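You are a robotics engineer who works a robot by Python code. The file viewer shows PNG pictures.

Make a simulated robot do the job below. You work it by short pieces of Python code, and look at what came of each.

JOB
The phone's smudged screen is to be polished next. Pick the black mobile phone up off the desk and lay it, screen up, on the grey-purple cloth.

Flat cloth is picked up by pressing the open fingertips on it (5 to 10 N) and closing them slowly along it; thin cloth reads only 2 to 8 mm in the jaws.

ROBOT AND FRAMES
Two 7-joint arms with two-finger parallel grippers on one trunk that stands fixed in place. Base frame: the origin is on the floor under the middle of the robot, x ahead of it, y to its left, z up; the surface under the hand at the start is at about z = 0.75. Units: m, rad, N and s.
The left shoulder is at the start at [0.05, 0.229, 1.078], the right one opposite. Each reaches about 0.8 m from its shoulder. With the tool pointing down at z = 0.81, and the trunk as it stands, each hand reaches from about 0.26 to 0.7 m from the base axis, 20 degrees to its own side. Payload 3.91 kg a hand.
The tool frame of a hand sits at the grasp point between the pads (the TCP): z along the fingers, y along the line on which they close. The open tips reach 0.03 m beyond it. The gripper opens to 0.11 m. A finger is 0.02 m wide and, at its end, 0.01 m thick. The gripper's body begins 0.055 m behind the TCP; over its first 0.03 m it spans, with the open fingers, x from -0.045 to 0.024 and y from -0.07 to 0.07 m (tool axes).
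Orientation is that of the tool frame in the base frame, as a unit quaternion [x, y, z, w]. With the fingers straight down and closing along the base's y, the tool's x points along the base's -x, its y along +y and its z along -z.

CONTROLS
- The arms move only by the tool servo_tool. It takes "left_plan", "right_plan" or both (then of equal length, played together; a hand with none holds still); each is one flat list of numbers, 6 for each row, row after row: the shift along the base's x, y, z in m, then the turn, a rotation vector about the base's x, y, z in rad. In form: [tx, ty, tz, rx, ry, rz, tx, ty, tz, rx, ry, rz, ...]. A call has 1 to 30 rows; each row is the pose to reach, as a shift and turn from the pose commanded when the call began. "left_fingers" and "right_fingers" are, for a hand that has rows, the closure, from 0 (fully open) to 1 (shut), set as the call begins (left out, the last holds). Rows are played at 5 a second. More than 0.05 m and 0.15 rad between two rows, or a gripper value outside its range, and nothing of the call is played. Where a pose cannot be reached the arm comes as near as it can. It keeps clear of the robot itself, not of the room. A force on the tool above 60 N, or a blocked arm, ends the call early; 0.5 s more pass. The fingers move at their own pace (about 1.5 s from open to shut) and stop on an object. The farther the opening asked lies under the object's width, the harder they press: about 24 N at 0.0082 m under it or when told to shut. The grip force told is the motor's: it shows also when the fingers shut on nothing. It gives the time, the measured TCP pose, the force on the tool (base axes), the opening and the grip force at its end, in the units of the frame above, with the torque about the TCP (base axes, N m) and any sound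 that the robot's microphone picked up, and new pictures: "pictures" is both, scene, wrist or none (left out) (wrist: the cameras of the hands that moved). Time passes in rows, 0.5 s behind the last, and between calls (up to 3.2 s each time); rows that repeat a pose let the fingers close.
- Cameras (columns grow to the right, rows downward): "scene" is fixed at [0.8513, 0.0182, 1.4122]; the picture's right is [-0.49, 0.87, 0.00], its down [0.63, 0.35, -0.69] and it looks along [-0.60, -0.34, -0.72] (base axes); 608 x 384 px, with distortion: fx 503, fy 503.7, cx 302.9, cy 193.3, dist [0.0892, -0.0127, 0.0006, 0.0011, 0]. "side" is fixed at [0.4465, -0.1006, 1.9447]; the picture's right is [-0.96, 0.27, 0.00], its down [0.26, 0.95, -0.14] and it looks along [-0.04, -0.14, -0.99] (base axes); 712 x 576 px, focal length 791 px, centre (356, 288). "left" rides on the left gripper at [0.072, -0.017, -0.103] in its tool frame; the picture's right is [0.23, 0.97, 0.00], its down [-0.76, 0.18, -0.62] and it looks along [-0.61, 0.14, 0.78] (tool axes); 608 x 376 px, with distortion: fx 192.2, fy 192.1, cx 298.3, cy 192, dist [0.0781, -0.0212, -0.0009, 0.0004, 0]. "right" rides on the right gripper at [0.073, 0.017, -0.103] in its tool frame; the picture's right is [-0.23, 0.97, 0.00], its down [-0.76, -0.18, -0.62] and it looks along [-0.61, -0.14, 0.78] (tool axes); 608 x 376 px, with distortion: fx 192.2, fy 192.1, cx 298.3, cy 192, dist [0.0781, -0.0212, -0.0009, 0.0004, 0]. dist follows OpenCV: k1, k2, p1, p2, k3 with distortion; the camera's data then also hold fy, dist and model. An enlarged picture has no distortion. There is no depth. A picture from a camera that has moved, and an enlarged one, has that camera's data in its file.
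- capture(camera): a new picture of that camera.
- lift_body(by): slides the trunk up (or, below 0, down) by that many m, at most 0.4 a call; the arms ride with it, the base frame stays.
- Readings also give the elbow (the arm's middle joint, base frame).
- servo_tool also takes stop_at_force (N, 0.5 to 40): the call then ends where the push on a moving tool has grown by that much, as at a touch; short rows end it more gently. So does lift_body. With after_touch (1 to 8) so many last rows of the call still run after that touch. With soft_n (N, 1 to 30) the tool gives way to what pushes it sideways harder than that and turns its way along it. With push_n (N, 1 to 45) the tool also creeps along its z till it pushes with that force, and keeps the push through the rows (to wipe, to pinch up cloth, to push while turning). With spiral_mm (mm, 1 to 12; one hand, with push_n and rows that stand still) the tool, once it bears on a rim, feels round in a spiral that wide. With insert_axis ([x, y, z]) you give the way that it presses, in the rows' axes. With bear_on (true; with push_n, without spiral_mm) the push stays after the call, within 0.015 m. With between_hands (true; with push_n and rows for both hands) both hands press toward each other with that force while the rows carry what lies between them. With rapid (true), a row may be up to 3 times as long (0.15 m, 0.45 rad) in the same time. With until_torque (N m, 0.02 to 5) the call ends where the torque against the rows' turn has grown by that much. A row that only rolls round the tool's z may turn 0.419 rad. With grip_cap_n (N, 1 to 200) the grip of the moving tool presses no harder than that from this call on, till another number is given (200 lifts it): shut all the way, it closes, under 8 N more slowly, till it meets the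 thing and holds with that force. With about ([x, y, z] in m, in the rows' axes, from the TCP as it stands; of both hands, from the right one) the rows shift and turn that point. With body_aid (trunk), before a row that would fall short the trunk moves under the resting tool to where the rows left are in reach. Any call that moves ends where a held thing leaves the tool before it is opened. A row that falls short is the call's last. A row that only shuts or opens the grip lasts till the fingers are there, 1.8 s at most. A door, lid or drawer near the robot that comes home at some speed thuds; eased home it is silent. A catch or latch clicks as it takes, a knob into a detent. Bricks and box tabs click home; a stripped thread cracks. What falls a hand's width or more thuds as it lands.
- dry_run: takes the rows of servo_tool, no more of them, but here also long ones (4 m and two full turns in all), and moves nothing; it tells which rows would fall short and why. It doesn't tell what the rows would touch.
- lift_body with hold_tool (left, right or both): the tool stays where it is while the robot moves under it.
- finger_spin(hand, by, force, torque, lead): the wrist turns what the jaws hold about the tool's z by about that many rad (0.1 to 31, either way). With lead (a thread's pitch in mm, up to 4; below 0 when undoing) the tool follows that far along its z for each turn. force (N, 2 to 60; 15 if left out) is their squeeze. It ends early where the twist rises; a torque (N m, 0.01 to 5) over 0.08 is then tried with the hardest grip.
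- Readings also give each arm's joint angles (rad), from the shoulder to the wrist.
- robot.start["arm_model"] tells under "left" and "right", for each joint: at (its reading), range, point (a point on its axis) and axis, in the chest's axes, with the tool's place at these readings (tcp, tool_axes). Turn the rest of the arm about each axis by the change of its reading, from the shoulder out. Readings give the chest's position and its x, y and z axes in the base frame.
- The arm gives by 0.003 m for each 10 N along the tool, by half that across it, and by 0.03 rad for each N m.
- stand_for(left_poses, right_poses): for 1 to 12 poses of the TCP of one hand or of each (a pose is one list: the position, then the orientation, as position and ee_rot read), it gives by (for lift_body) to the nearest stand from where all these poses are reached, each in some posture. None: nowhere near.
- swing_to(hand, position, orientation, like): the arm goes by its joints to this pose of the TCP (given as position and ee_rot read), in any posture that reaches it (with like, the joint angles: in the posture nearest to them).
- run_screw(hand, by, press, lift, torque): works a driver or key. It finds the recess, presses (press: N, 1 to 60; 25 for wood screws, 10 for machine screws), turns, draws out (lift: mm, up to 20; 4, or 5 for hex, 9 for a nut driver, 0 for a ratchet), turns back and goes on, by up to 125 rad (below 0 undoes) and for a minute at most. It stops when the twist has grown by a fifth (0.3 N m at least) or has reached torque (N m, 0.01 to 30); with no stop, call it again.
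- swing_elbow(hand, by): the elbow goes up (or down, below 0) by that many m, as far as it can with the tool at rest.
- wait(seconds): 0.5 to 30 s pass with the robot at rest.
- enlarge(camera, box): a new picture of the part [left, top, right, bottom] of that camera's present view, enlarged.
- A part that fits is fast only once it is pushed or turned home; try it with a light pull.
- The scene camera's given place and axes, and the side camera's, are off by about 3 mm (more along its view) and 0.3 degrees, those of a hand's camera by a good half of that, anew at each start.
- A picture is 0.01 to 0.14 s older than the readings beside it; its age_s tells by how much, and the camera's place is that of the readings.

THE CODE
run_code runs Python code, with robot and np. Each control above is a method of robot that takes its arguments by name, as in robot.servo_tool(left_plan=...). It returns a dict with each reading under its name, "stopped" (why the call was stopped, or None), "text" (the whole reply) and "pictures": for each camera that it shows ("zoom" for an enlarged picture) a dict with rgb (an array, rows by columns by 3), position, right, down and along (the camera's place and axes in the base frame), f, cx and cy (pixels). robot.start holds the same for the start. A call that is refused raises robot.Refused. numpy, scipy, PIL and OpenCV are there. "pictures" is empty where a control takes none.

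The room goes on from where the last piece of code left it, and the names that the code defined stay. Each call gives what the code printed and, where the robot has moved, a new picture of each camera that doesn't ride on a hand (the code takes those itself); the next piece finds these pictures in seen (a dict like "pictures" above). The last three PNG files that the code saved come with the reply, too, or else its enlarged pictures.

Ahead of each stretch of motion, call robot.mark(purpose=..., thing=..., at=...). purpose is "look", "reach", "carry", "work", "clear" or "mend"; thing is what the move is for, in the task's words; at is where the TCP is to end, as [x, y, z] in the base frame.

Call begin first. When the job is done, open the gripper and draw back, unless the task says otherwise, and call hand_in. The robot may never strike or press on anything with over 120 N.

Request:
begin()

```text
The code runs in /workdir/runs/start0.
t: 0.0
left_position: [0.4804, -0.0008, 0.9517]
left_ee_rot: [0.0, 1.0, 0.0, 0.0]
left_force: [-0.7, 0.5, 0.2]
left_torque: [0.04, 0.01, 0.04]
left_gripper_width: 0.1101
left_gripper_force: 0.0
left_joint angles: [1.531, 0.178, -1.306, 1.401, -1.656, 1.817, -1.934]
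left_elbow: [0.3583, 0.2614, 1.0714]
right_position: [0.391, -0.4138, 0.9456]
right_ee_rot: [-0.001, 1.0, 0.0, 0.001]
right_force: [0.1, 0.1, 0.1]
right_torque: [-0.01, -0.01, 0.03]
right_gripper_width: 0.11
right_gripper_force: 0.0
right_joint angles: [-0.363, 1.963, 0.295, 1.876, 1.897, -1.377, 0.401]
right_elbow: [0.1106, -0.5117, 1.1872]
trunk travel left (down, up): [-0.298, 0.205]
chest position: [-0.0001, -0.0006, 1.0779]
chest axes: [[1.0, 0.0002, 0.0], [-0.0002, 1.0, 0.0], [0.0, 0.0, 1.0]]
at 0 s; pictures: scene, side
```

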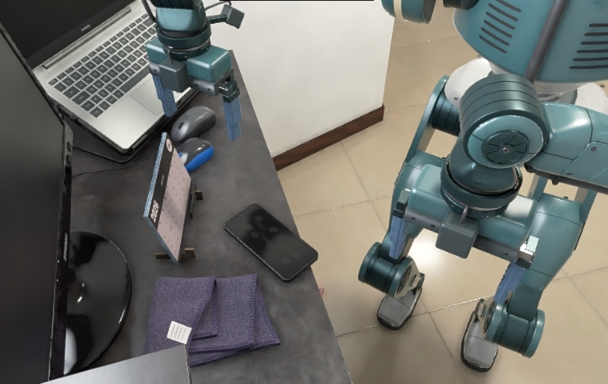

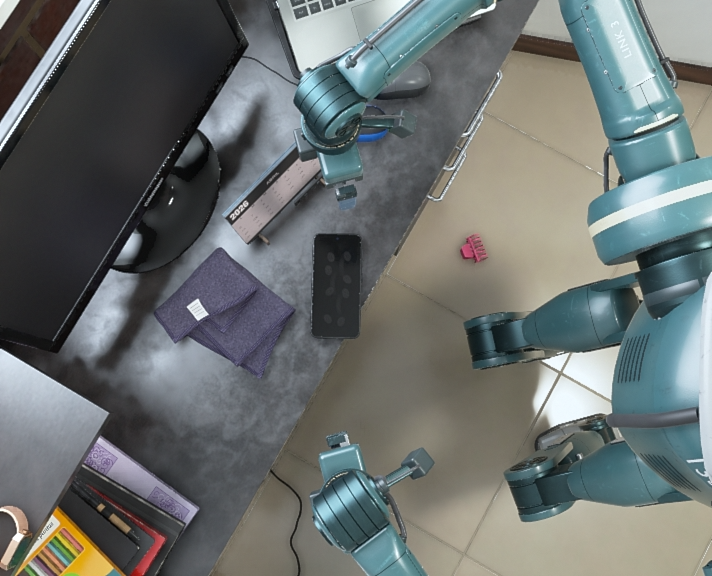

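```python
from PIL import Image
print(robot.start.keys())
for k,v in robot.start['pictures'].items():
    print(k,{a:b for a,b in v.items() if a!='rgb'})
z1=robot.enlarge(camera='side',box=[270,215,410,355])['pictures']['zoom']
z2=robot.enlarge(camera='scene',box=[200,180,340,300])['pictures']['zoom']
z3=robot.enlarge(camera='side',box=[140,230,310,400])['pictures']['zoom']
for i,z in enumerate([z1,z2,z3]):
    print({a:b for a,b in z.items() if a!='rgb'}, z['rgb'].shape)
    Image.fromarray(z['rgb']).save(f'z{i}.png')
```

```text
dict_keys(['stopped', 'text', 't', 'left_position', 'left_ee_rot', 'left_force', 'left_torque', 'left_gripper_width', 'left_gripper_force', 'left_joint angles', 'left_elbow', 'right_position', 'right_ee_rot', 'right_force', 'right_torque', 'right_gripper_width', 'right_gripper_force', 'right_joint angles', 'right_elbow', 'trunk travel left (down, up)', 'chest position', 'chest axes', 'pictures', 'arm_model'])
scene {'position': array([0.8513, 0.0182, 1.4122]), 'right': array([-0.4876,  0.8731,  0.    ]), 'down': array([ 0.6317,  0.3528, -0.6903]), 'along': array([-0.6026, -0.3366, -0.7236]), 'f': 503.0, 'cx': 302.9, 'cy': 193.3, 'fy': 503.7, 'dist': array([ 0.0892, -0.0127,  0.0006,  0.0011,  0.    ]), 'model': 'radial', 'age_s': 0.086}
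right {'position': array([ 0.3198, -0.3984,  1.0492]), 'right': array([2.270e-01, 9.739e-01, 9.000e-04]), 'down': array([ 0.7613, -0.178 ,  0.6235]), 'along': array([ 0.6073, -0.1409, -0.7818]), 'f': 192.2, 'cx': 298.3, 'cy': 192.0, 'fy': 192.1, 'dist': array([ 0.0781, -0.0212, -0.0009,  0.0004,  0.    ]), 'model': 'radial', 'age_s': 0.021}
left {'position': array([ 0.4083, -0.0162,  1.0552]), 'right': array([-0.2271,  0.9738,  0.    ]), 'down': array([0.7621, 0.1777, 0.6226]), 'along': array([ 0.6063,  0.1414, -0.7826]), 'f': 192.2, 'cx': 298.3, 'cy': 192.0, 'fy': 192.1, 'dist': array([ 0.0781, -0.0212, -0.0009,  0.0004,  0.    ]), 'model': 'radial', 'age_s': 0.017}
side {'position': array([ 0.4465, -0.1006,  1.9447]), 'right': array([-0.964 ,  0.2658,  0.    ]), 'down': array([ 0.263 ,  0.9539, -0.1448]), 'along': array([-0.0385, -0.1396, -0.9895]), 'f': 791.3, 'cx': 356.0, 'cy': 288.0, 'age_s': 0.063}
{'position': array([ 0.4465, -0.1006,  1.9447]), 'right': array([-0.964 ,  0.2658,  0.    ]), 'down': array([ 0.263 ,  0.9539, -0.1448]), 'along': array([-0.0385, -0.1396, -0.9895]), 'f': 3255.5, 'cx': 421.8, 'cy': 300.3, 'age_s': 0.063} (576, 712, 3)
{'position': array([0.8513, 0.0182, 1.4122]), 'right': array([-0.4876,  0.8731,  0.    ]), 'down': array([ 0.6317,  0.3528, -0.6903]), 'along': array([-0.6026, -0.3366, -0.7236]), 'f': 1618.8, 'cx': 409.3, 'cy': 42.5, 'age_s': 0.086} (384, 608, 3)
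{'position': array([ 0.4465, -0.1006,  1.9447]), 'right': array([-0.964 ,  0.2658,  0.    ]), 'down': array([ 0.263 ,  0.9539, -0.1448]), 'along': array([-0.0385, -0.1396, -0.9895]), 'f': 2681.0, 'cx': 799.9, 'cy': 196.5, 'age_s': 0.063} (576, 712, 3)
at 0 s; pictures: z0.png, z1.png, z2.png
```

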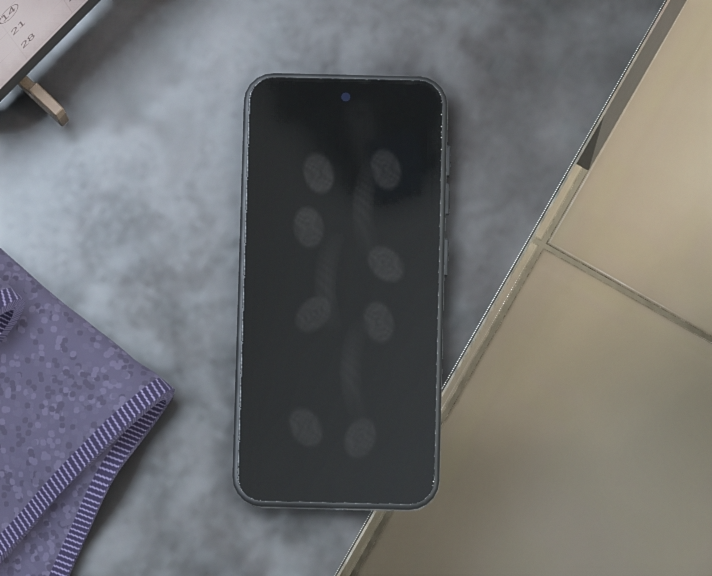

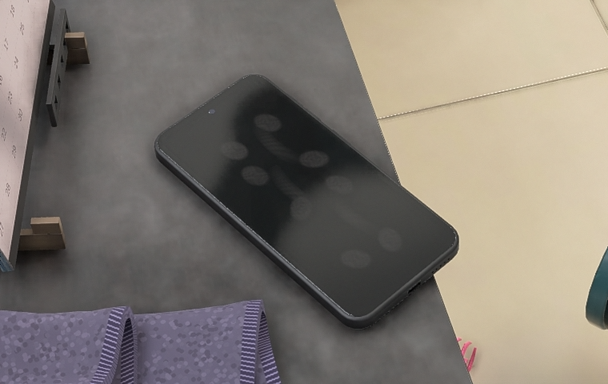

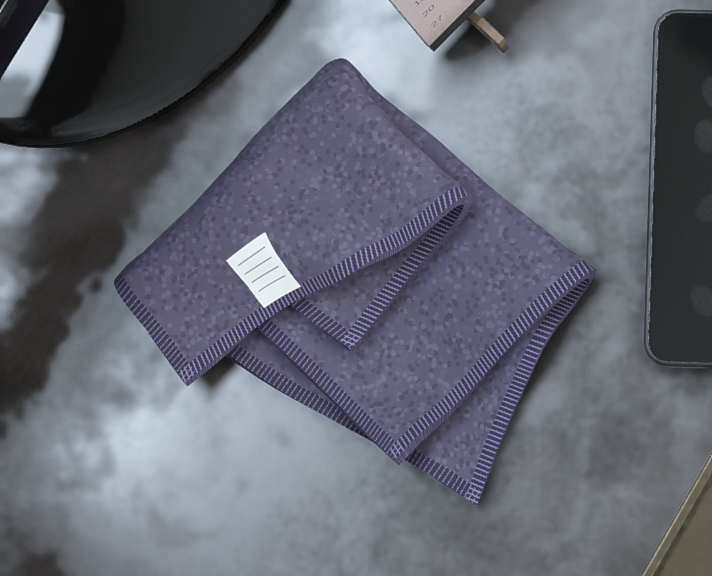

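```python
z4=robot.enlarge(camera='scene',box=[130,260,300,380])['pictures']['zoom']
Image.fromarray(z4['rgb']).save('z4.png')
L0=robot.capture(camera='left')['pictures']['left']; R0=robot.capture(camera='right')['pictures']['right']
Image.fromarray(L0['rgb']).resize((1216,752),Image.LANCZOS).save('L0.png')
Image.fromarray(R0['rgb']).resize((1216,752),Image.LANCZOS).save('R0.png')
print({a:b for a,b in z4.items() if a!='rgb'})
```

```text
{'position': array([0.8513, 0.0182, 1.4122]), 'right': array([-0.4876,  0.8731,  0.    ]), 'down': array([ 0.6317,  0.3528, -0.6903]), 'along': array([-0.6026, -0.3366, -0.7236]), 'f': 1633.0, 'cx': 586.3, 'cy': -213.9, 'age_s': 0.086}
at 0 s; pictures: z4.png, L0.png, R0.png
```

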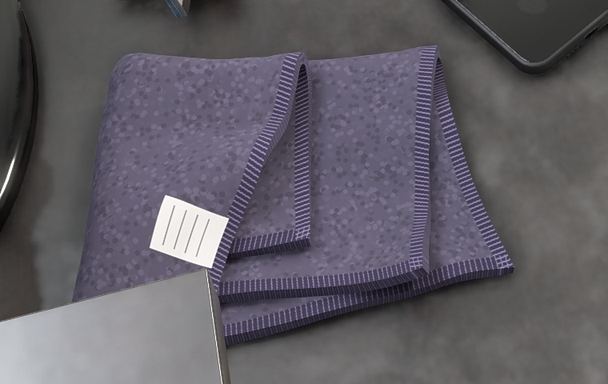

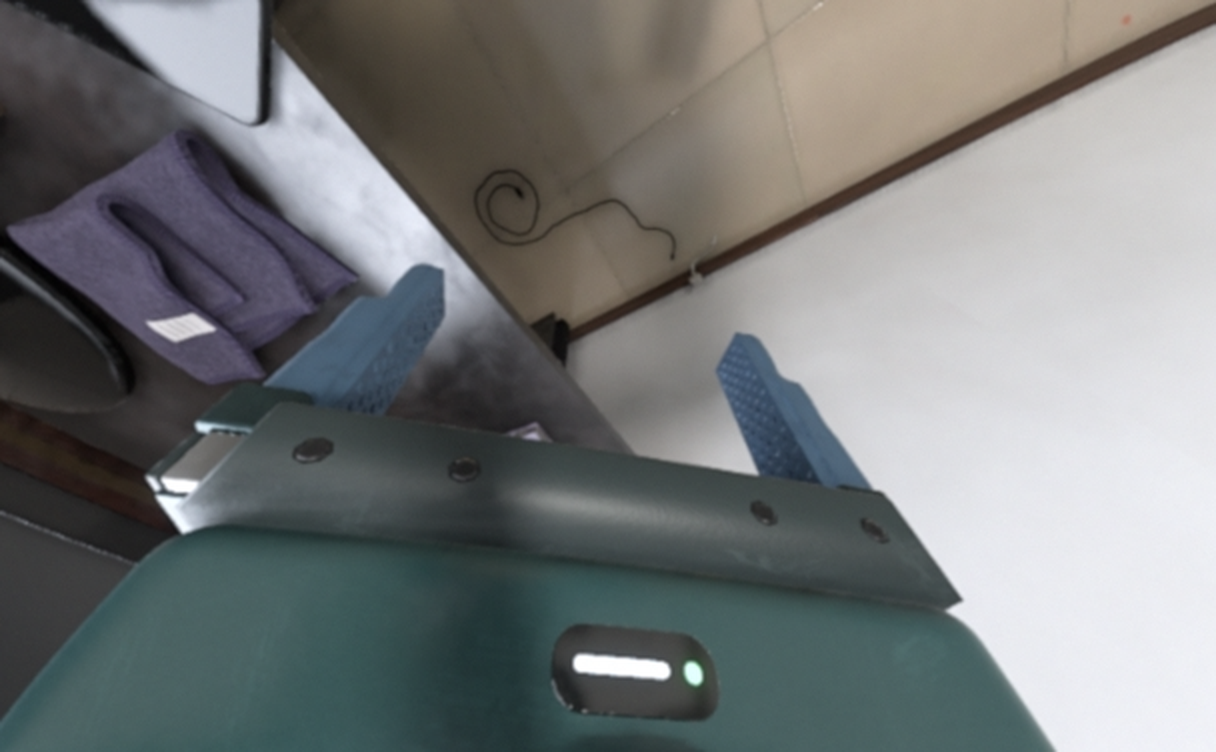

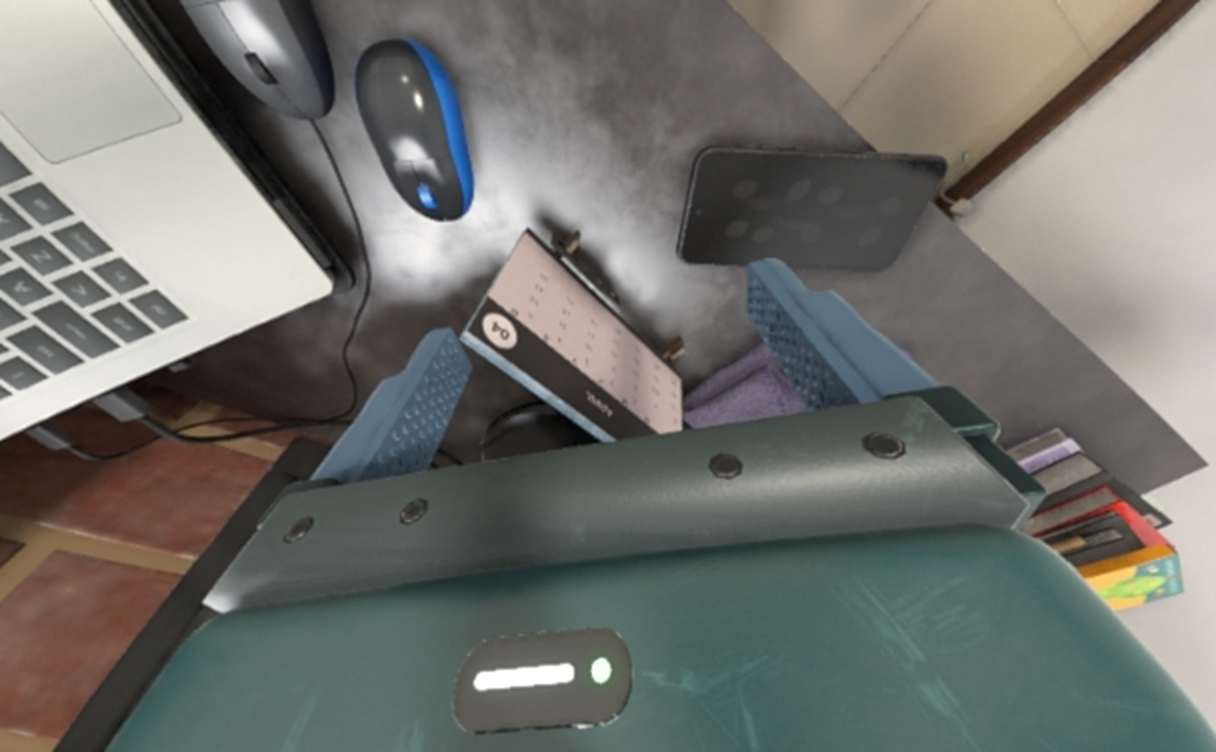

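```python
import cv2
def ray(c,u,v):
    if 'dist' in c:
        K=np.array([[c['f'],0,c['cx']],[0,c.get('fy',c['f']),c['cy']],[0,0,1]])
        x,y=cv2.undistortPoints(np.array([[[u,v]]],float),K,np.array(c['dist']))[0,0]
    else: x,y=(u-c['cx'])/c['f'],(v-c['cy'])/c['f']
    d=x*c['right']+y*c['down']+c['along']
    return np.array(c['position']),d/np.linalg.norm(d)
def tri(*obs):
    A=np.zeros((3,3));b=np.zeros(3);rs=[ray(*o) for o in obs]
    for p,d in rs:
        M=np.eye(3)-np.outer(d,d);A+=M;b+=M@p
    X=np.linalg.solve(A,b)
    return X,[round(float(np.linalg.norm(np.cross(X-p,d))),4) for p,d in rs]
def onz(c,u,v,z):
    p,d=ray(c,u,v);return p+d*(z-p[2])/d[2]
def proj(c,X):
    X=np.atleast_2d(X)-c['position']
    P=np.stack([X@c['right'],X@c['down'],X@c['along']],1)
    K=np.array([[c['f'],0,c['cx']],[0,c.get('fy',c['f']),c['cy']],[0,0,1]])
    return cv2.projectPoints(P,np.zeros(3),np.zeros(3),K,np.array(c.get('dist',np.zeros(5)),float))[0][:,0]
np.set_printoptions(precision=4,suppress=True)
for n,a,b,r in [('hole',(345.5,97),(211.5,111),(698,213)),('f1',(318,173),(233,150),(737,229)),('f2',(386,168),(267,122),(745,188)),('f3',(308,228),(255,175),(765,234)),('f4',(385,263),(314,158),(799,187)),('f5',(379,322),(338,184),(831,194)),('f6',(305,427),(356,258),(869,237)),('f7',(359,438),(390,239),(891,205))]:
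    print(n,*tri((z1,*a),(z2,*b)),*tri((z1,*a),(z2,*b),(R0,r[0]/2-.25,r[1]/2-.25)))
print('cloth')
for n,a,b,l in [('c_fold_near',(590,268),(435,47),(181,132)),('c_top_near',(462,190),(302,54),(103,198)),('c_bottom corner',(478,502),(514,266),(357,278)),('c2',(402,461),(425,272),(317,305)),('c3',(352,348),(309,240),(242,301)),('far',(338,60),(125,56),(10,230)),('lab1',(265,233),(165,195),(148,322)),('lab2',(299,287),(228,219),(197,314)),('lab3',(265,307),(211,267),(216,330)),('lab4',(227,260),(150,247),(172,341))]:
    print(n,*tri((z3,*a),(z4,*b)),*tri((z3,*a),(z4,*b),(L0,l[0]/2-.25,l[1]/2-.25)))
print('c4',tri((z3,188,384),(L0,131.5,188.5)))
S=robot.start['pictures']['side'];C=robot.start['pictures']['scene']
print('box corner',tri((S,109,413),(C,185,345)))
print('calendar top',tri((S,223,216),(C,145,216)))
print('calendar foot',tri((z1,64,122),(z2,63,240)))
```

```text
hole [ 0.4081 -0.3483  0.7665] [0.001, 0.001] [ 0.4085 -0.3481  0.7671] [0.0011, 0.0008, 0.0003]
f1 [ 0.4253 -0.3233  0.7669] [0.0009, 0.0009] [ 0.4256 -0.323   0.7677] [0.0009, 0.001, 0.0002]
f2 [ 0.4006 -0.3184  0.7669] [0.0008, 0.0008] [ 0.4008 -0.3181  0.7675] [0.0007, 0.0009, 0.0002]
f3 [ 0.4341 -0.3043  0.7674] [0.0007, 0.0007] [ 0.4341 -0.3041  0.7676] [0.0006, 0.0009, 0.0003]
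f4 [ 0.4102 -0.2839  0.7678] [0.0004, 0.0004] [ 0.4096 -0.2842  0.7667] [0.0006, 0.0006, 0.0005]
f5 [ 0.4183 -0.2641  0.7672] [0.001, 0.001] [ 0.4183 -0.264   0.7673] [0.001, 0.001, 0.0]
f6 [ 0.4541 -0.2333  0.7676] [0.0002, 0.0002] [ 0.454  -0.2338  0.7666] [0.0006, 0.0004, 0.0007]
f7 [ 0.4362 -0.2242  0.768 ] [0.0003, 0.0003] [ 0.4358 -0.2247  0.7665] [0.0007, 0.0005, 0.0004]
cloth
c_fold_near [ 0.4987 -0.2606  0.7681] [0.0001, 0.0001] [ 0.4991 -0.2598  0.7638] [0.0012, 0.0032, 0.0042]
c_top_near [ 0.5423 -0.3049  0.7867] [0.0012, 0.0012] [ 0.5433 -0.304   0.7836] [0.0024, 0.0028, 0.0043]
c_bottom corner [ 0.5726 -0.174   0.7586] [0.0007, 0.0007] [ 0.5739 -0.1725  0.7609] [0.0024, 0.0005, 0.0028]
c2 [ 0.599  -0.2001  0.7731] [0.0004, 0.0004] [ 0.5995 -0.1993  0.7722] [0.0008, 0.0015, 0.0021]
c3 [ 0.6087 -0.2542  0.7672] [0.0001, 0.0001] [ 0.6098 -0.2528  0.7702] [0.0018, 0.0003, 0.0019]
far [ 0.5811 -0.3766  0.7834] [0.0008, 0.0008] [ 0.5819 -0.3763  0.7807] [0.0016, 0.0022, 0.0032]
lab1 [ 0.63   -0.3101  0.7901] [0.0003, 0.0003] [ 0.6311 -0.3088  0.7898] [0.0016, 0.0017, 0.0032]
lab2 [ 0.6227 -0.2845  0.7807] [0.0001, 0.0001] [ 0.6237 -0.2833  0.7793] [0.0016, 0.0021, 0.0036]
lab3 [ 0.6407 -0.2814  0.7712] [0.0001, 0.0001] [ 0.6417 -0.2799  0.7723] [0.0017, 0.001, 0.0027]
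lab4 [ 0.6498 -0.304   0.7829] [0.0, 0.0] [ 0.6506 -0.3028  0.7845] [0.0014, 0.0004, 0.0017]
c4 (array([ 0.6821, -0.2548,  0.7758]), [0.0027, 0.0027])
box corner (array([ 0.724 , -0.1658,  1.0194]), [0.0006, 0.0006])
calendar top (array([ 0.5552, -0.3958,  0.8842]), [0.0009, 0.0009])
calendar foot (array([ 0.5111, -0.3682,  0.7606]), [0.0011, 0.0011])
at 0 s; pictures: none, as the robot has not moved
```

```python
zt=0.7665
pts={'TL':(246,76),'TR':(449,79),'BR':(438,510),'BL':(232,505)}
P={k:onz(z1,*v,zt-0.003) for k,v in pts.items()}
for k,v in P.items():print(k,v)
pc=sum(P.values())/4
ax=(P['BL']+P['BR']-P['TL']-P['TR'])/2
wd=(P['TL']+P['BL']-P['TR']-P['BR'])/2
print(pc,np.linalg.norm(ax),np.linalg.norm(wd),np.degrees(np.arctan2(ax[1],ax[0])),np.degrees(np.arctan2(wd[1],wd[0])))
# desk edge height: intersect planes
def plane(c,a,b):
    p,d1=ray(c,*a);_,d2=ray(c,*b);n=np.cross(d1,d2);n/=np.linalg.norm(n);return n,n@p
n1,d1=plane(z1,(666,0),(335,575))
for uv in [(334,0),(398,180),(473,383)]:
    p,d=ray(z2,*uv);print('edge',p+d*(d1-n1@p)/(n1@d))
def ortho(c,z,x0=0.3,x1=0.85,y0=-0.55,y1=0.0,res=0.0006):
    xs=np.arange(x1,x0,-res);ys=np.arange(y1,y0,-res)
    X,Y=np.meshgrid(xs,ys,indexing='ij')
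    uv=proj(c,np.stack([X.ravel(),Y.ravel(),np.full(X.size,z)],1)).reshape(*X.shape,2).astype(np.float32)
    im=cv2.remap(c['rgb'],uv[...,0],uv[...,1],cv2.INTER_CUBIC)
    for x in np.arange(0.3,0.86,0.05):
        r=int((x1-x)/res);cv2.line(im,(0,r),(im.shape[1],r),(255,255,0),1);cv2.putText(im,f'x{x:.2f}',(0,r-2),0,.4,(255,255,0))
    for y in np.arange(-0.55,0.01,0.05):
        r=int((y1-y)/res);cv2.line(im,(r,0),(r,im.shape[0]),(255,255,0),1);cv2.putText(im,f'{y:.2f}',(r+2,12),0,.4,(255,255,0))
    return im
zz=robot.enlarge(camera='side',box=[40,90,460,470])['pictures']['zoom']
Image.fromarray(ortho(zz,0.77)).save('o.png')
z5=robot.enlarge(camera='left',box=[0,40,200,200])['pictures']['zoom']
Image.fromarray(z5['rgb']).resize((1216,752),Image.LANCZOS).save('z5.png')
z6=robot.enlarge(camera='scene',box=[0,0,304,384])['pictures']['zoom']
Image.fromarray(z6['rgb']).resize((1216,768),Image.LANCZOS).save('z6.png')
print(robot.start['arm_model'])
```

```text
TL [ 0.441  -0.3655  0.7635]
TR [ 0.3688 -0.3444  0.7635]
BR [ 0.4153 -0.1915  0.7635]
BL [ 0.487  -0.2131  0.7635]
[ 0.428  -0.2786  0.7635] 0.15953497539162328 0.07503242058051801 73.14347215225241 -16.542611359165516
edge [ 0.2915 -0.3445  0.7501]
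edge [ 0.3909 -0.2457  0.752 ]
edge [ 0.4834 -0.1534  0.7585]
{'left': {'at': [1.52996, 0.17872, -1.30603, 1.4022, -1.65562, 1.81741, -1.93382], 'range': [[-1.15192, 2.96706], [-0.40143, 2.56563], [-2.56563, 2.56563], [0.03491, 2.51327], [-2.86234, 2.86234], [-2.00713, 2.00713], [-3.00197, 3.00197]], 'point': [[0.05, 0.1646, 0.0], [0.05, 0.229, 0.0], [0.1414, 0.2455, -0.0037], [0.3584, 0.2651, -0.0073], [0.4103, 0.1848, 0.0145], [0.4806, -0.0001, 0.0643], [0.4806, -0.0001, 0.0093]], 'axis': [[0.0, -1.0, 0.0], [0.0407, 0.0, 0.9992], [-0.9832, -0.1778, 0.0401], [0.0072, -0.2575, -0.9662], [-0.3446, 0.9065, -0.2441], [0.9347, 0.3553, 0.0], [0.0, 0.0, 1.0]], 'slides': [False, False, False, False, False, False, False], 'tcp': [0.4806, -0.0001, -0.1257], 'tool_axes': [[-1.0, -0.0003, 0.0], [-0.0003, 1.0, 0.0], [0.0, 0.0, -1.0]]}, 'right': {'at': [-0.36285, 1.96297, 0.29461, 1.8764, 1.89665, -1.37689, 0.40143], 'range': [[-1.15192, 2.96706], [-0.40143, 2.56563], [-2.56563, 2.56563], [0.03491, 2.51327], [-2.86234, 2.86234], [-2.00713, 2.00713], [-3.00197, 3.00197]], 'point': [[0.05, -0.1646, 0.0], [0.05, -0.229, 0.0], [0.0626, -0.3149, 0.0332], [0.1119, -0.5132, 0.109], [0.2071, -0.4934, 0.0968], [0.3914, -0.4151, 0.0576], [0.3914, -0.415, 0.0026]], 'axis': [[0.0, -1.0, 0.0], [-0.9349, 0.0, 0.355], [0.1357, -0.9241, 0.3573], [0.0425, 0.3658, 0.9297], [0.9032, 0.3838, -0.1923], [0.3911, -0.9204, -0.0001], [0.0003, 0.0002, -1.0]], 'slides': [False, False, False, False, False, False, False], 'tcp': [0.3914, -0.415, -0.1324], 'tool_axes': [[-1.0, -0.0004, -0.0003], [-0.0004, 1.0, 0.0002], [0.0003, 0.0002, -1.0]]}}
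at 0 s; pictures: o.png, z5.png, z6.png
```

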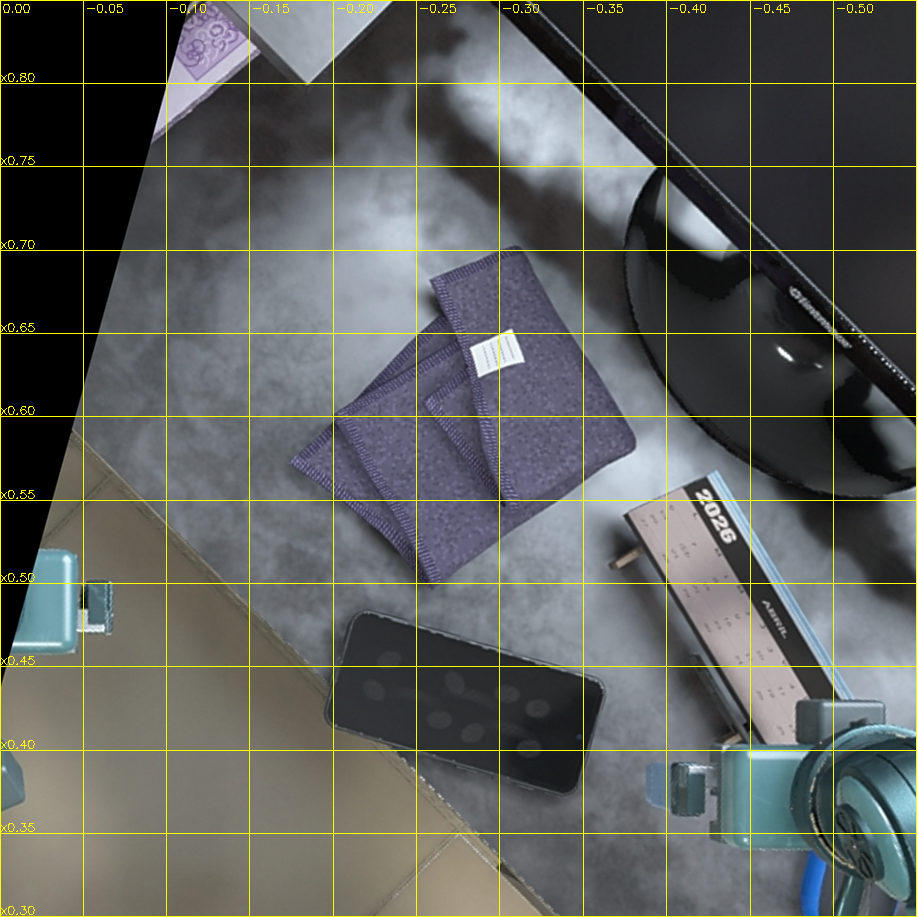

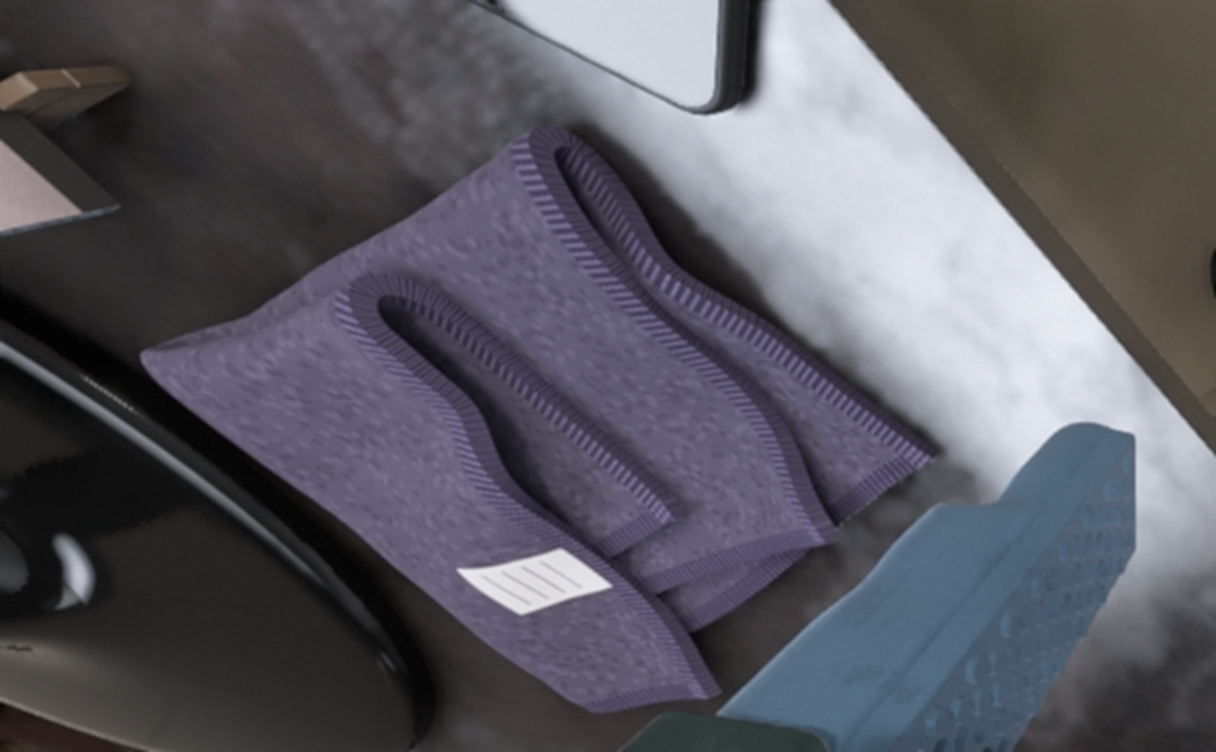

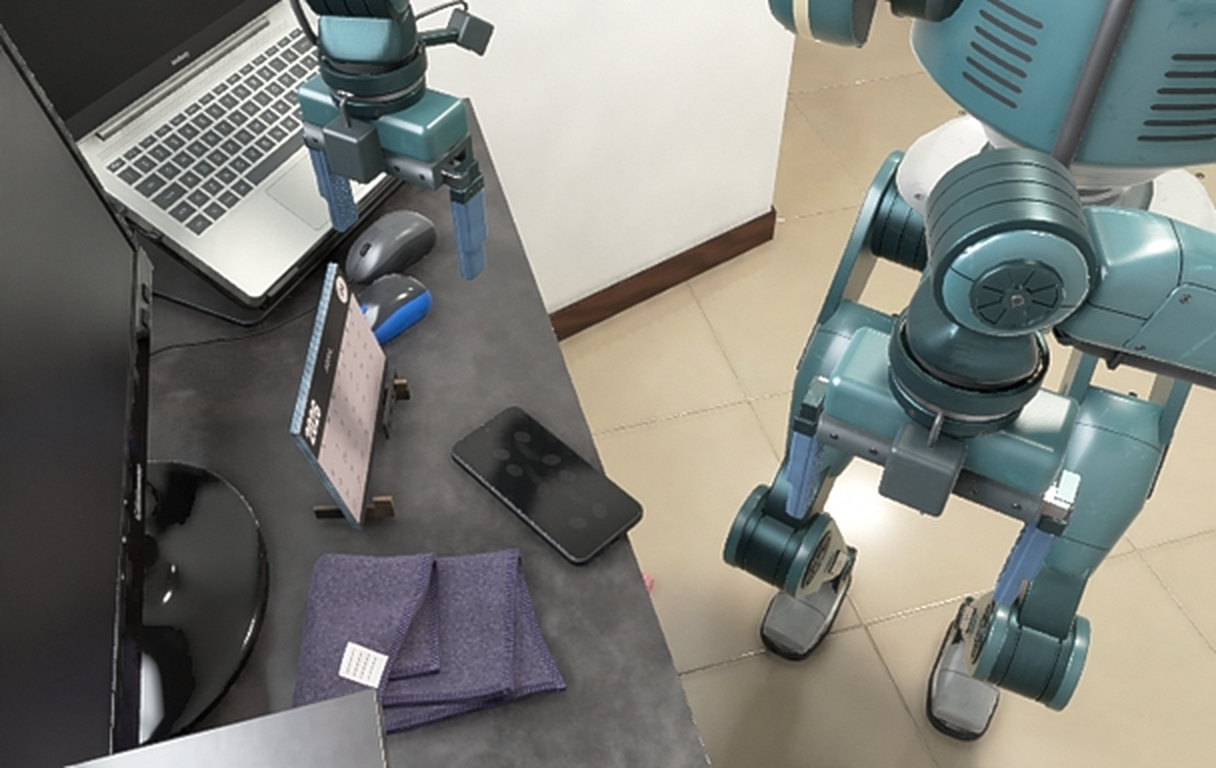

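```python
from scipy import ndimage as ni
za=robot.enlarge(camera='side',box=[148,242,300,382])['pictures']['zoom']
zb=robot.enlarge(camera='scene',box=[138,270,286,370])['pictures']['zoom']
res=0.0005
xs=np.arange(0.72,0.48,-res);ys=np.arange(-0.16,-0.40,-res)
X,Y=np.meshgrid(xs,ys,indexing='ij')
def projf(c,P):
    P=P-c['position'];z=P@c['along']
    return np.stack([c['f']*(P@c['right'])/z+c['cx'],c['f']*(P@c['down'])/z+c['cy']],-1).astype(np.float32)
def og(c,z,off=(0,0)):
    uv=projf(c,np.stack([X+off[0],Y+off[1],np.full(X.shape,z)],-1))
    g=cv2.cvtColor(c['rgb'],cv2.COLOR_RGB2GRAY).astype(np.float32)
    im=cv2.remap(g,uv[...,0],uv[...,1],cv2.INTER_LINEAR)
    im=ni.gaussian_filter(im,1.0)-ni.gaussian_filter(im,5)
    return im/np.sqrt(ni.gaussian_filter(im*im,6)+0.5)
zs=np.arange(0.75,0.80,0.001)
best=None
for o in [-0.002,-0.001,0,0.001,0.002]:
    off=(-0.28*o,0.96*o)
    vol=np.array([ni.gaussian_filter(og(za,z)*og(zb,z,off),8) for z in zs])
    s=vol.max(0)[180:340,160:340].mean();print(o,s)
    if best is None or s>best[0]:best=(s,vol)
vol=best[1];H=zs[vol.argmax(0)];Q=vol.max(0)
col=cv2.applyColorMap(np.uint8((H-0.75)/0.05*255),cv2.COLORMAP_JET)[...,::-1].copy();col[Q<0.35]=0
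uv=projf(za,np.stack([X,Y,np.full(X.shape,0.775)],-1));base=cv2.remap(za['rgb'],uv[...,0],uv[...,1],cv2.INTER_LINEAR)
Image.fromarray(np.hstack([base,col])).save('h.png')
print('     ',' '.join(f'{y*100:4.0f}' for y in ys[::20]))
for i in range(0,len(xs),20):
    print(f'{xs[i]:.2f} ',' '.join(f'{H[i,j]*1000:4.0f}' if Q[i,j]>0.35 else '   .' for j in range(0,len(ys),20)))
```

```text
-0.002 0.32472396
-0.001 0.50431156
0 0.61297053
0.001 0.37579095
0.002 0.26149288
       -16  -17  -18  -19  -20  -21  -22  -23  -24  -25  -26  -27  -28  -29  -30  -31  -32  -33  -34  -35  -36  -37  -38  -39
0.72     .    .    .    .    .    .    .    .    .    .    .    .    .    .    .    .    .    .    .    .    .    .    .    .
0.71     .    .    .    .    .    .    .    .    .    .    .    .    .    .    .    .    .    .    .    .    .    .    .    .
0.70     .    .    .    .    .    .    .    .    .    .    .    .    .    .    .    .    .    .    .    .    .    .    .    .
0.69     .    .    .    .    .    .    .    .    .    .    .    .    .  772    .    .    .    .    .    .    .    .    .    .
0.68     .    .    .    .    .    .    .    .    .    .    .    .    .    .    .    .  782    .  770    .    .    .    .    .
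0.67     .    .    .    .    .    .    .    .    .    .    .    .    .    .    .  782  783  771  800  783    .    .    .    .
0.66     .    .    .    .    .    .    .  791    .    .  800    .    .    .    .  784  785  783  760  800    .    .    .    .
0.65     .    .    .    .    .    .    .  760    .  783  785  759    .    .  781  786  786  784  773    .  800    .    .    .
0.64     .    .    .    .    .    .  789    .  751  750  765  764  773  775  783  788  787  784  795    .    .    .    .    .
0.63     .    .    .    .    .    .    .  751    .  765  765  764  777  783  788  789  787  785  783  781    .    .  792  765
0.62     .    .    .    .    .    .  751  768  766  765  768  768  769  783  790  789  786  783  782  782    .    .    .  775
0.61     .    .    .    .  755  752    .  767  764  763  769  769  768  791  791  789  785  783  782  782  798    .    .    .
0.60     .    .    .  755  753    .    .  765  763  763  769  769  768  792  791  788  784  783  783  784  785  785    .    .
0.59     .    .    .    .  763    .  768  765  763  763  763  770  770  792    .  785  784  783  785  787  788    .    .    .
0.58     .    .    .  762  761  761  767  764  764  764  764  766  771    .  787  786  786  787  788  789  789    .    .    .
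0.57     .    .  761  761  760  760  776  765  764  766  766  767  768  752  789  788  787  790  789  788    .    .    .    .
0.56     .    .    .  761  761  761  760  766  767  768  770  770  769  799  792    .  789    .    .    .    .    .    .    .
0.55     .    .    .    .  761  761  761  763    .  772  772  771  771  770  784  767  786    .    .    .    .    .    .    .
0.54     .    .    .  756  756  761  763  763  766  775  774  773  773  773  772    .    .    .    .    .    .    .    .    .
0.53     .    .    .    .  756  756  758  770  798  777  775  774  774  773  772    .    .    .    .    .    .    .    .    .
0.52     .    .    .  756  756  756  756  755  766  777  776  774  773  773    .    .    .  755    .    .    .    .    .    .
0.51     .    .    .    .    .  756  756  756  757  756  752  789  772    .    .    .    .    .    .    .    .    .    .    .
0.50     .    .    .    .    .    .  756  756  756  756  752    .  766    .    .    .    .    .    .    .    .    .    .    .
0.49     .    .    .    .    .    .    .  757  757  756    .    .    .    .    .    .    .    .    .    .    .    .    .    .
at 0 s; pictures: h.png
```

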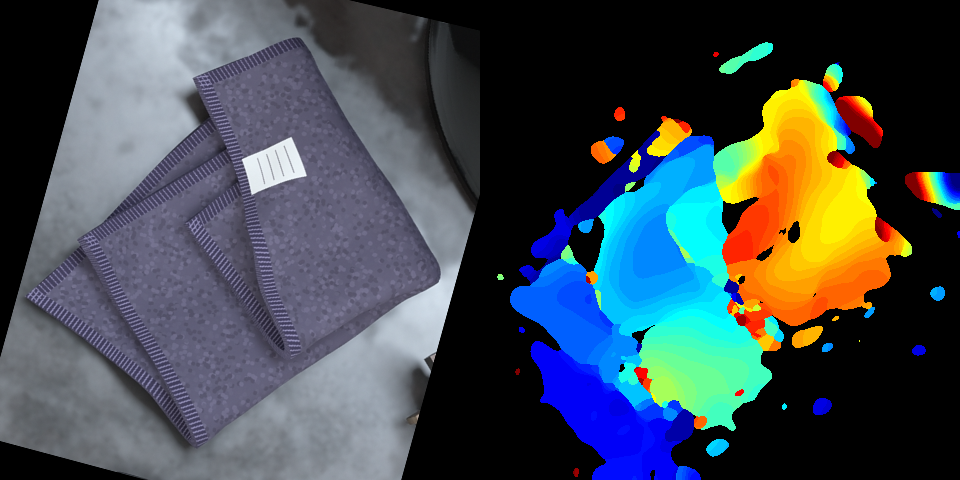

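```python
from scipy.spatial.transform import Rotation as Rot
outline=[(590,268,.767),(470,175,.772),(380,95,.775),(345,60,.783),(325,63,.783),(200,190,.778),(115,282,.775),(188,384,.775),(228,358,.762),(395,450,.759),(478,502,.759),(530,360,.76)]
poly=np.array([onz(z3,u,v,z)[:2] for u,v,z in outline])
def topx(p): return np.stack([(-0.16-p[...,1])/res,(0.72-p[...,0])/res],-1)
mask=np.zeros(X.shape,np.uint8);cv2.fillPoly(mask,[np.int32(topx(poly))],1)
print('centroid',X[mask>0].mean(),Y[mask>0].mean())
a,b=np.meshgrid(np.linspace(-.079,.079,60),np.linspace(-.037,.037,28));k=np.hypot(np.maximum(abs(a)-.069,0),np.maximum(abs(b)-.027,0))<=.0105;a=a[k];b=b[k]
def cover(cx,cy,th):
    c,s=np.cos(th),np.sin(th);q=np.int32(topx(np.stack([cx+a*c-b*s,cy+a*s+b*c],-1))).clip(0,479);return mask[q[:,1],q[:,0]].mean()
for th in range(-60,90,10):
    out=[]
    for ymax in(-0.26,-0.30):
        out.append(max((round(cover(cx,cy,np.radians(th)),3),round(cx,3),round(cy,3)) for cx in np.arange(.57,.63,.002) for cy in np.arange(ymax,-.32,-.002)))
    print(th,np.array(out).ravel())
print('monitor corner',tri((S,247,43),(R0,161,220)),tri((S,247,43),(z6,76,130)))
st=robot.start
p0=np.array(st['right_position'])
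th=np.radians(73.3);u=np.array([np.cos(th),np.sin(th),0])
g=pc+0.006*u
print(g)
rows=[[*(np.array([g[0],g[1],0.825])-p0),0,0,th],[*(np.array([g[0],g[1],0.785])-p0),0,0,th],[*(np.array([g[0],g[1],0.85])-p0),0,0,th],[*(np.array([0.607,-0.30,0.85])-p0),0,0,0.05],[*(np.array([0.607,-0.30,0.80])-p0),0,0,0.05],[*(np.array([0.58,-0.29,0.94])-p0),0,0,0.05]]
print(robot.dry_run(right_plan=[float(x) for x in np.ravel(rows)])['text'])
```

```text
centroid 0.597248612971125 -0.28231743232255607
-60 [ 0.995  0.6   -0.278  0.952  0.578 -0.3  ]
-50 [ 0.998  0.608 -0.272  0.954  0.578 -0.3  ]
-40 [ 1.     0.608 -0.268  0.936  0.584 -0.3  ]
-30 [ 0.998  0.604 -0.272  0.924  0.596 -0.3  ]
-20 [ 0.995  0.602 -0.278  0.92   0.602 -0.3  ]
-10 [ 0.974  0.604 -0.284  0.927  0.608 -0.3  ]
0 [ 0.947  0.606 -0.29   0.93   0.61  -0.3  ]
10 [ 0.925  0.61  -0.296  0.922  0.612 -0.3  ]
20 [ 0.906  0.614 -0.304  0.906  0.614 -0.304]
30 [ 0.888  0.622 -0.31   0.888  0.622 -0.31 ]
40 [ 0.864  0.622 -0.304  0.864  0.622 -0.304]
50 [ 0.852  0.61  -0.302  0.852  0.61  -0.302]
60 [ 0.851  0.6   -0.294  0.846  0.598 -0.3  ]
70 [ 0.88   0.594 -0.29   0.864  0.598 -0.3  ]
80 [ 0.911  0.592 -0.286  0.88   0.596 -0.3  ]
monitor corner (array([ 0.4665, -0.6332,  0.8629]), [0.0085, 0.0085]) (array([ 0.4611, -0.636 ,  0.8722]), [0.0, 0.0])
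[ 0.4298 -0.2729  0.7635]
right hand would fall short: row 4, 5, 6 (row 4: joint 1, 2 at its end (1 is at the shoulder); short by 0.053 m and 0.367 rad; another posture of the arm reaches the last pose; with body_aid the robot looks for a place from which the rows are in reach)
at 0 s; pictures: scene, side
```

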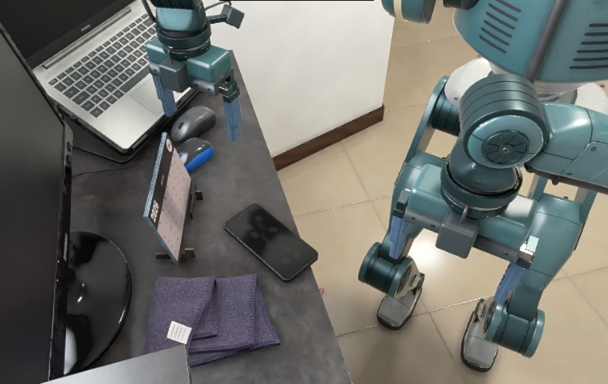

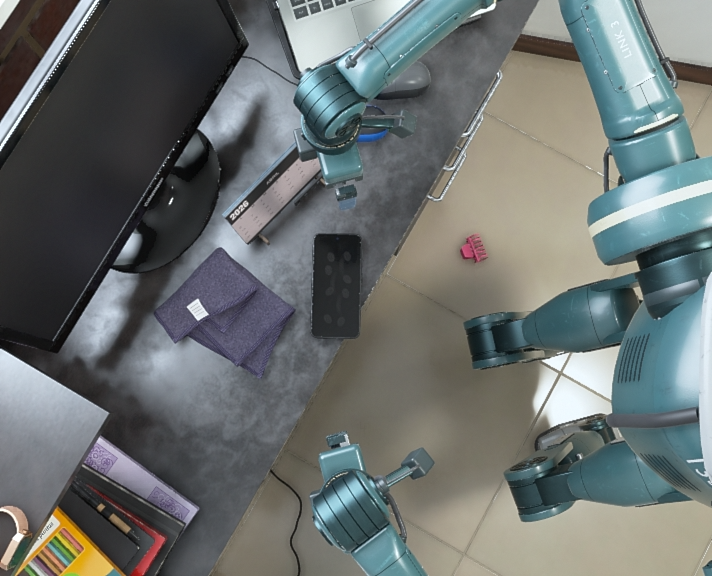

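```python
from scipy.optimize import least_squares, minimize
M=st['arm_model']['right'];at=np.array(M['at']);rg=np.array(M['range']);ch=np.array(st['chest position'])
def fk(q,dz=0):
    R=np.eye(3);t=np.zeros(3);J=[]
    for i in range(7):
        p=np.array(M['point'][i]);a=np.array(M['axis'][i]);a/=np.linalg.norm(a)
        J.append(R@p+t)
        Ri=Rot.from_rotvec(a*(q[i]-at[i])).as_matrix()
        t=R@(p-Ri@p)+t;R=R@Ri
    o=ch+[0,0,dz]
    return R@np.array(M['tcp'])+t+o,R@np.array(M['tool_axes']).T,np.array(J)+o
Rd=Rot.from_quat([0,1,0,0])
def Ry(yaw):return Rot.from_rotvec([0,0,yaw])*Rd
def err(q,p,R,dz):
    a,b,_=fk(q,dz);return np.r_[a-p,0.2*(Rot.from_matrix(b)*R.inv()).as_rotvec()]
def ik(p,R,q0,dz=0,w=1e-3):
    q0=np.clip(q0,rg[:,0]+.031,rg[:,1]-.031)
    r=least_squares(lambda q:np.r_[err(q,p,R,dz),w*(q-q0)],q0,bounds=(rg[:,0]+.03,rg[:,1]-.03))
    return r.x,np.linalg.norm(err(r.x,p,R,dz))
for dz in(0,-.05,-.1,-.15,-.2,-.25):
    q,e=ik(np.array([.607,-.3,.80]),Ry(0),at,dz);print(dz,q,round(e,4),fk(q,dz)[2][3])
print()
for q0 in ([1.5,.6,1.3,1.4,1.6,-1.8,1.9],[1.5,.6,-1.3,1.4,1.6,-1.6,0],[2.2,.9,-2.0,1.4,1.9,-1.3,0],[2.2,.9,2.0,1.4,1.9,-1.3,0]):
    for p,y in(([g[0],g[1],.85],th),([.607,-.3,.80],0)):
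        q,e=ik(np.array(p),Ry(y),np.array(q0));print(q,round(e,4),fk(q)[2][3])
print(robot.stand_for(right_poses=[[g[0],g[1],.787,*Ry(th).as_quat()],[.607,-.3,.80,*Ry(0).as_quat()]])['text'])
```

```text
0 [-1.1219  2.5356  0.5289  1.3714  2.1772 -0.7885  0.3754] 0.0616 [ 0.2922 -0.3978  1.1754]
-0.05 [-1.1219  2.5356  0.6424  1.286   2.16   -0.971   0.3625] 0.0425 [ 0.2926 -0.3963  1.127 ]
-0.1 [-1.1219  2.5356  0.7704  1.1998  2.1246 -1.156   0.3536] 0.0292 [ 0.2929 -0.3947  1.079 ]
-0.15 [-1.1219  2.5356  0.9119  1.1183  2.0706 -1.3322  0.3479] 0.0216 [ 0.2929 -0.3931  1.0313]
-0.2 [-1.1219  2.5356  1.0669  1.0461  1.9983 -1.4932  0.3445] 0.0195 [ 0.2926 -0.3917  0.9841]
-0.25 [-1.1219  2.5356  1.234   0.9871  1.9092 -1.6357  0.3431] 0.0228 [ 0.292  -0.3906  0.9372]

[ 0.7558  0.8215 -0.6269  1.9139  1.1383 -1.9771 -0.5344] 0.0 [ 0.2124 -0.4486  0.9292]
[ 1.0339  0.3554 -0.5064  0.8849  0.6258 -1.7832  0.135 ] 0.0 [ 0.3115 -0.3284  0.9426]
[ 1.3602  1.0448 -1.4333  1.9139  1.4566 -1.5635 -0.4171] 0.0 [ 0.2195 -0.4877  1.0445]
[ 1.3574  0.5559 -1.4364  0.8848  1.4176 -1.4722  0.3242] 0.0 [ 0.3181 -0.3763  1.0226]
[ 1.9683  0.96   -2.2     1.9139  1.6913 -1.2193 -0.4181] 0.0 [ 0.2307 -0.4742  1.141 ]
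[ 1.6335  0.507  -2.1083  0.885   1.9518 -1.2232  0.2952] 0.0 [ 0.3294 -0.365   1.0852]
[ 2.1899 -0.3714  2.5356  1.8499  1.0806  0.9112  0.8625] 0.0256 [ 0.2981 -0.1277  1.2345]
[ 1.6529 -0.2407  2.1609  0.8848  1.1235  1.1959  2.6079] 0.0 [ 0.3548 -0.1719  1.0917]
by: 0.0
at 0 s; pictures: scene, side
```

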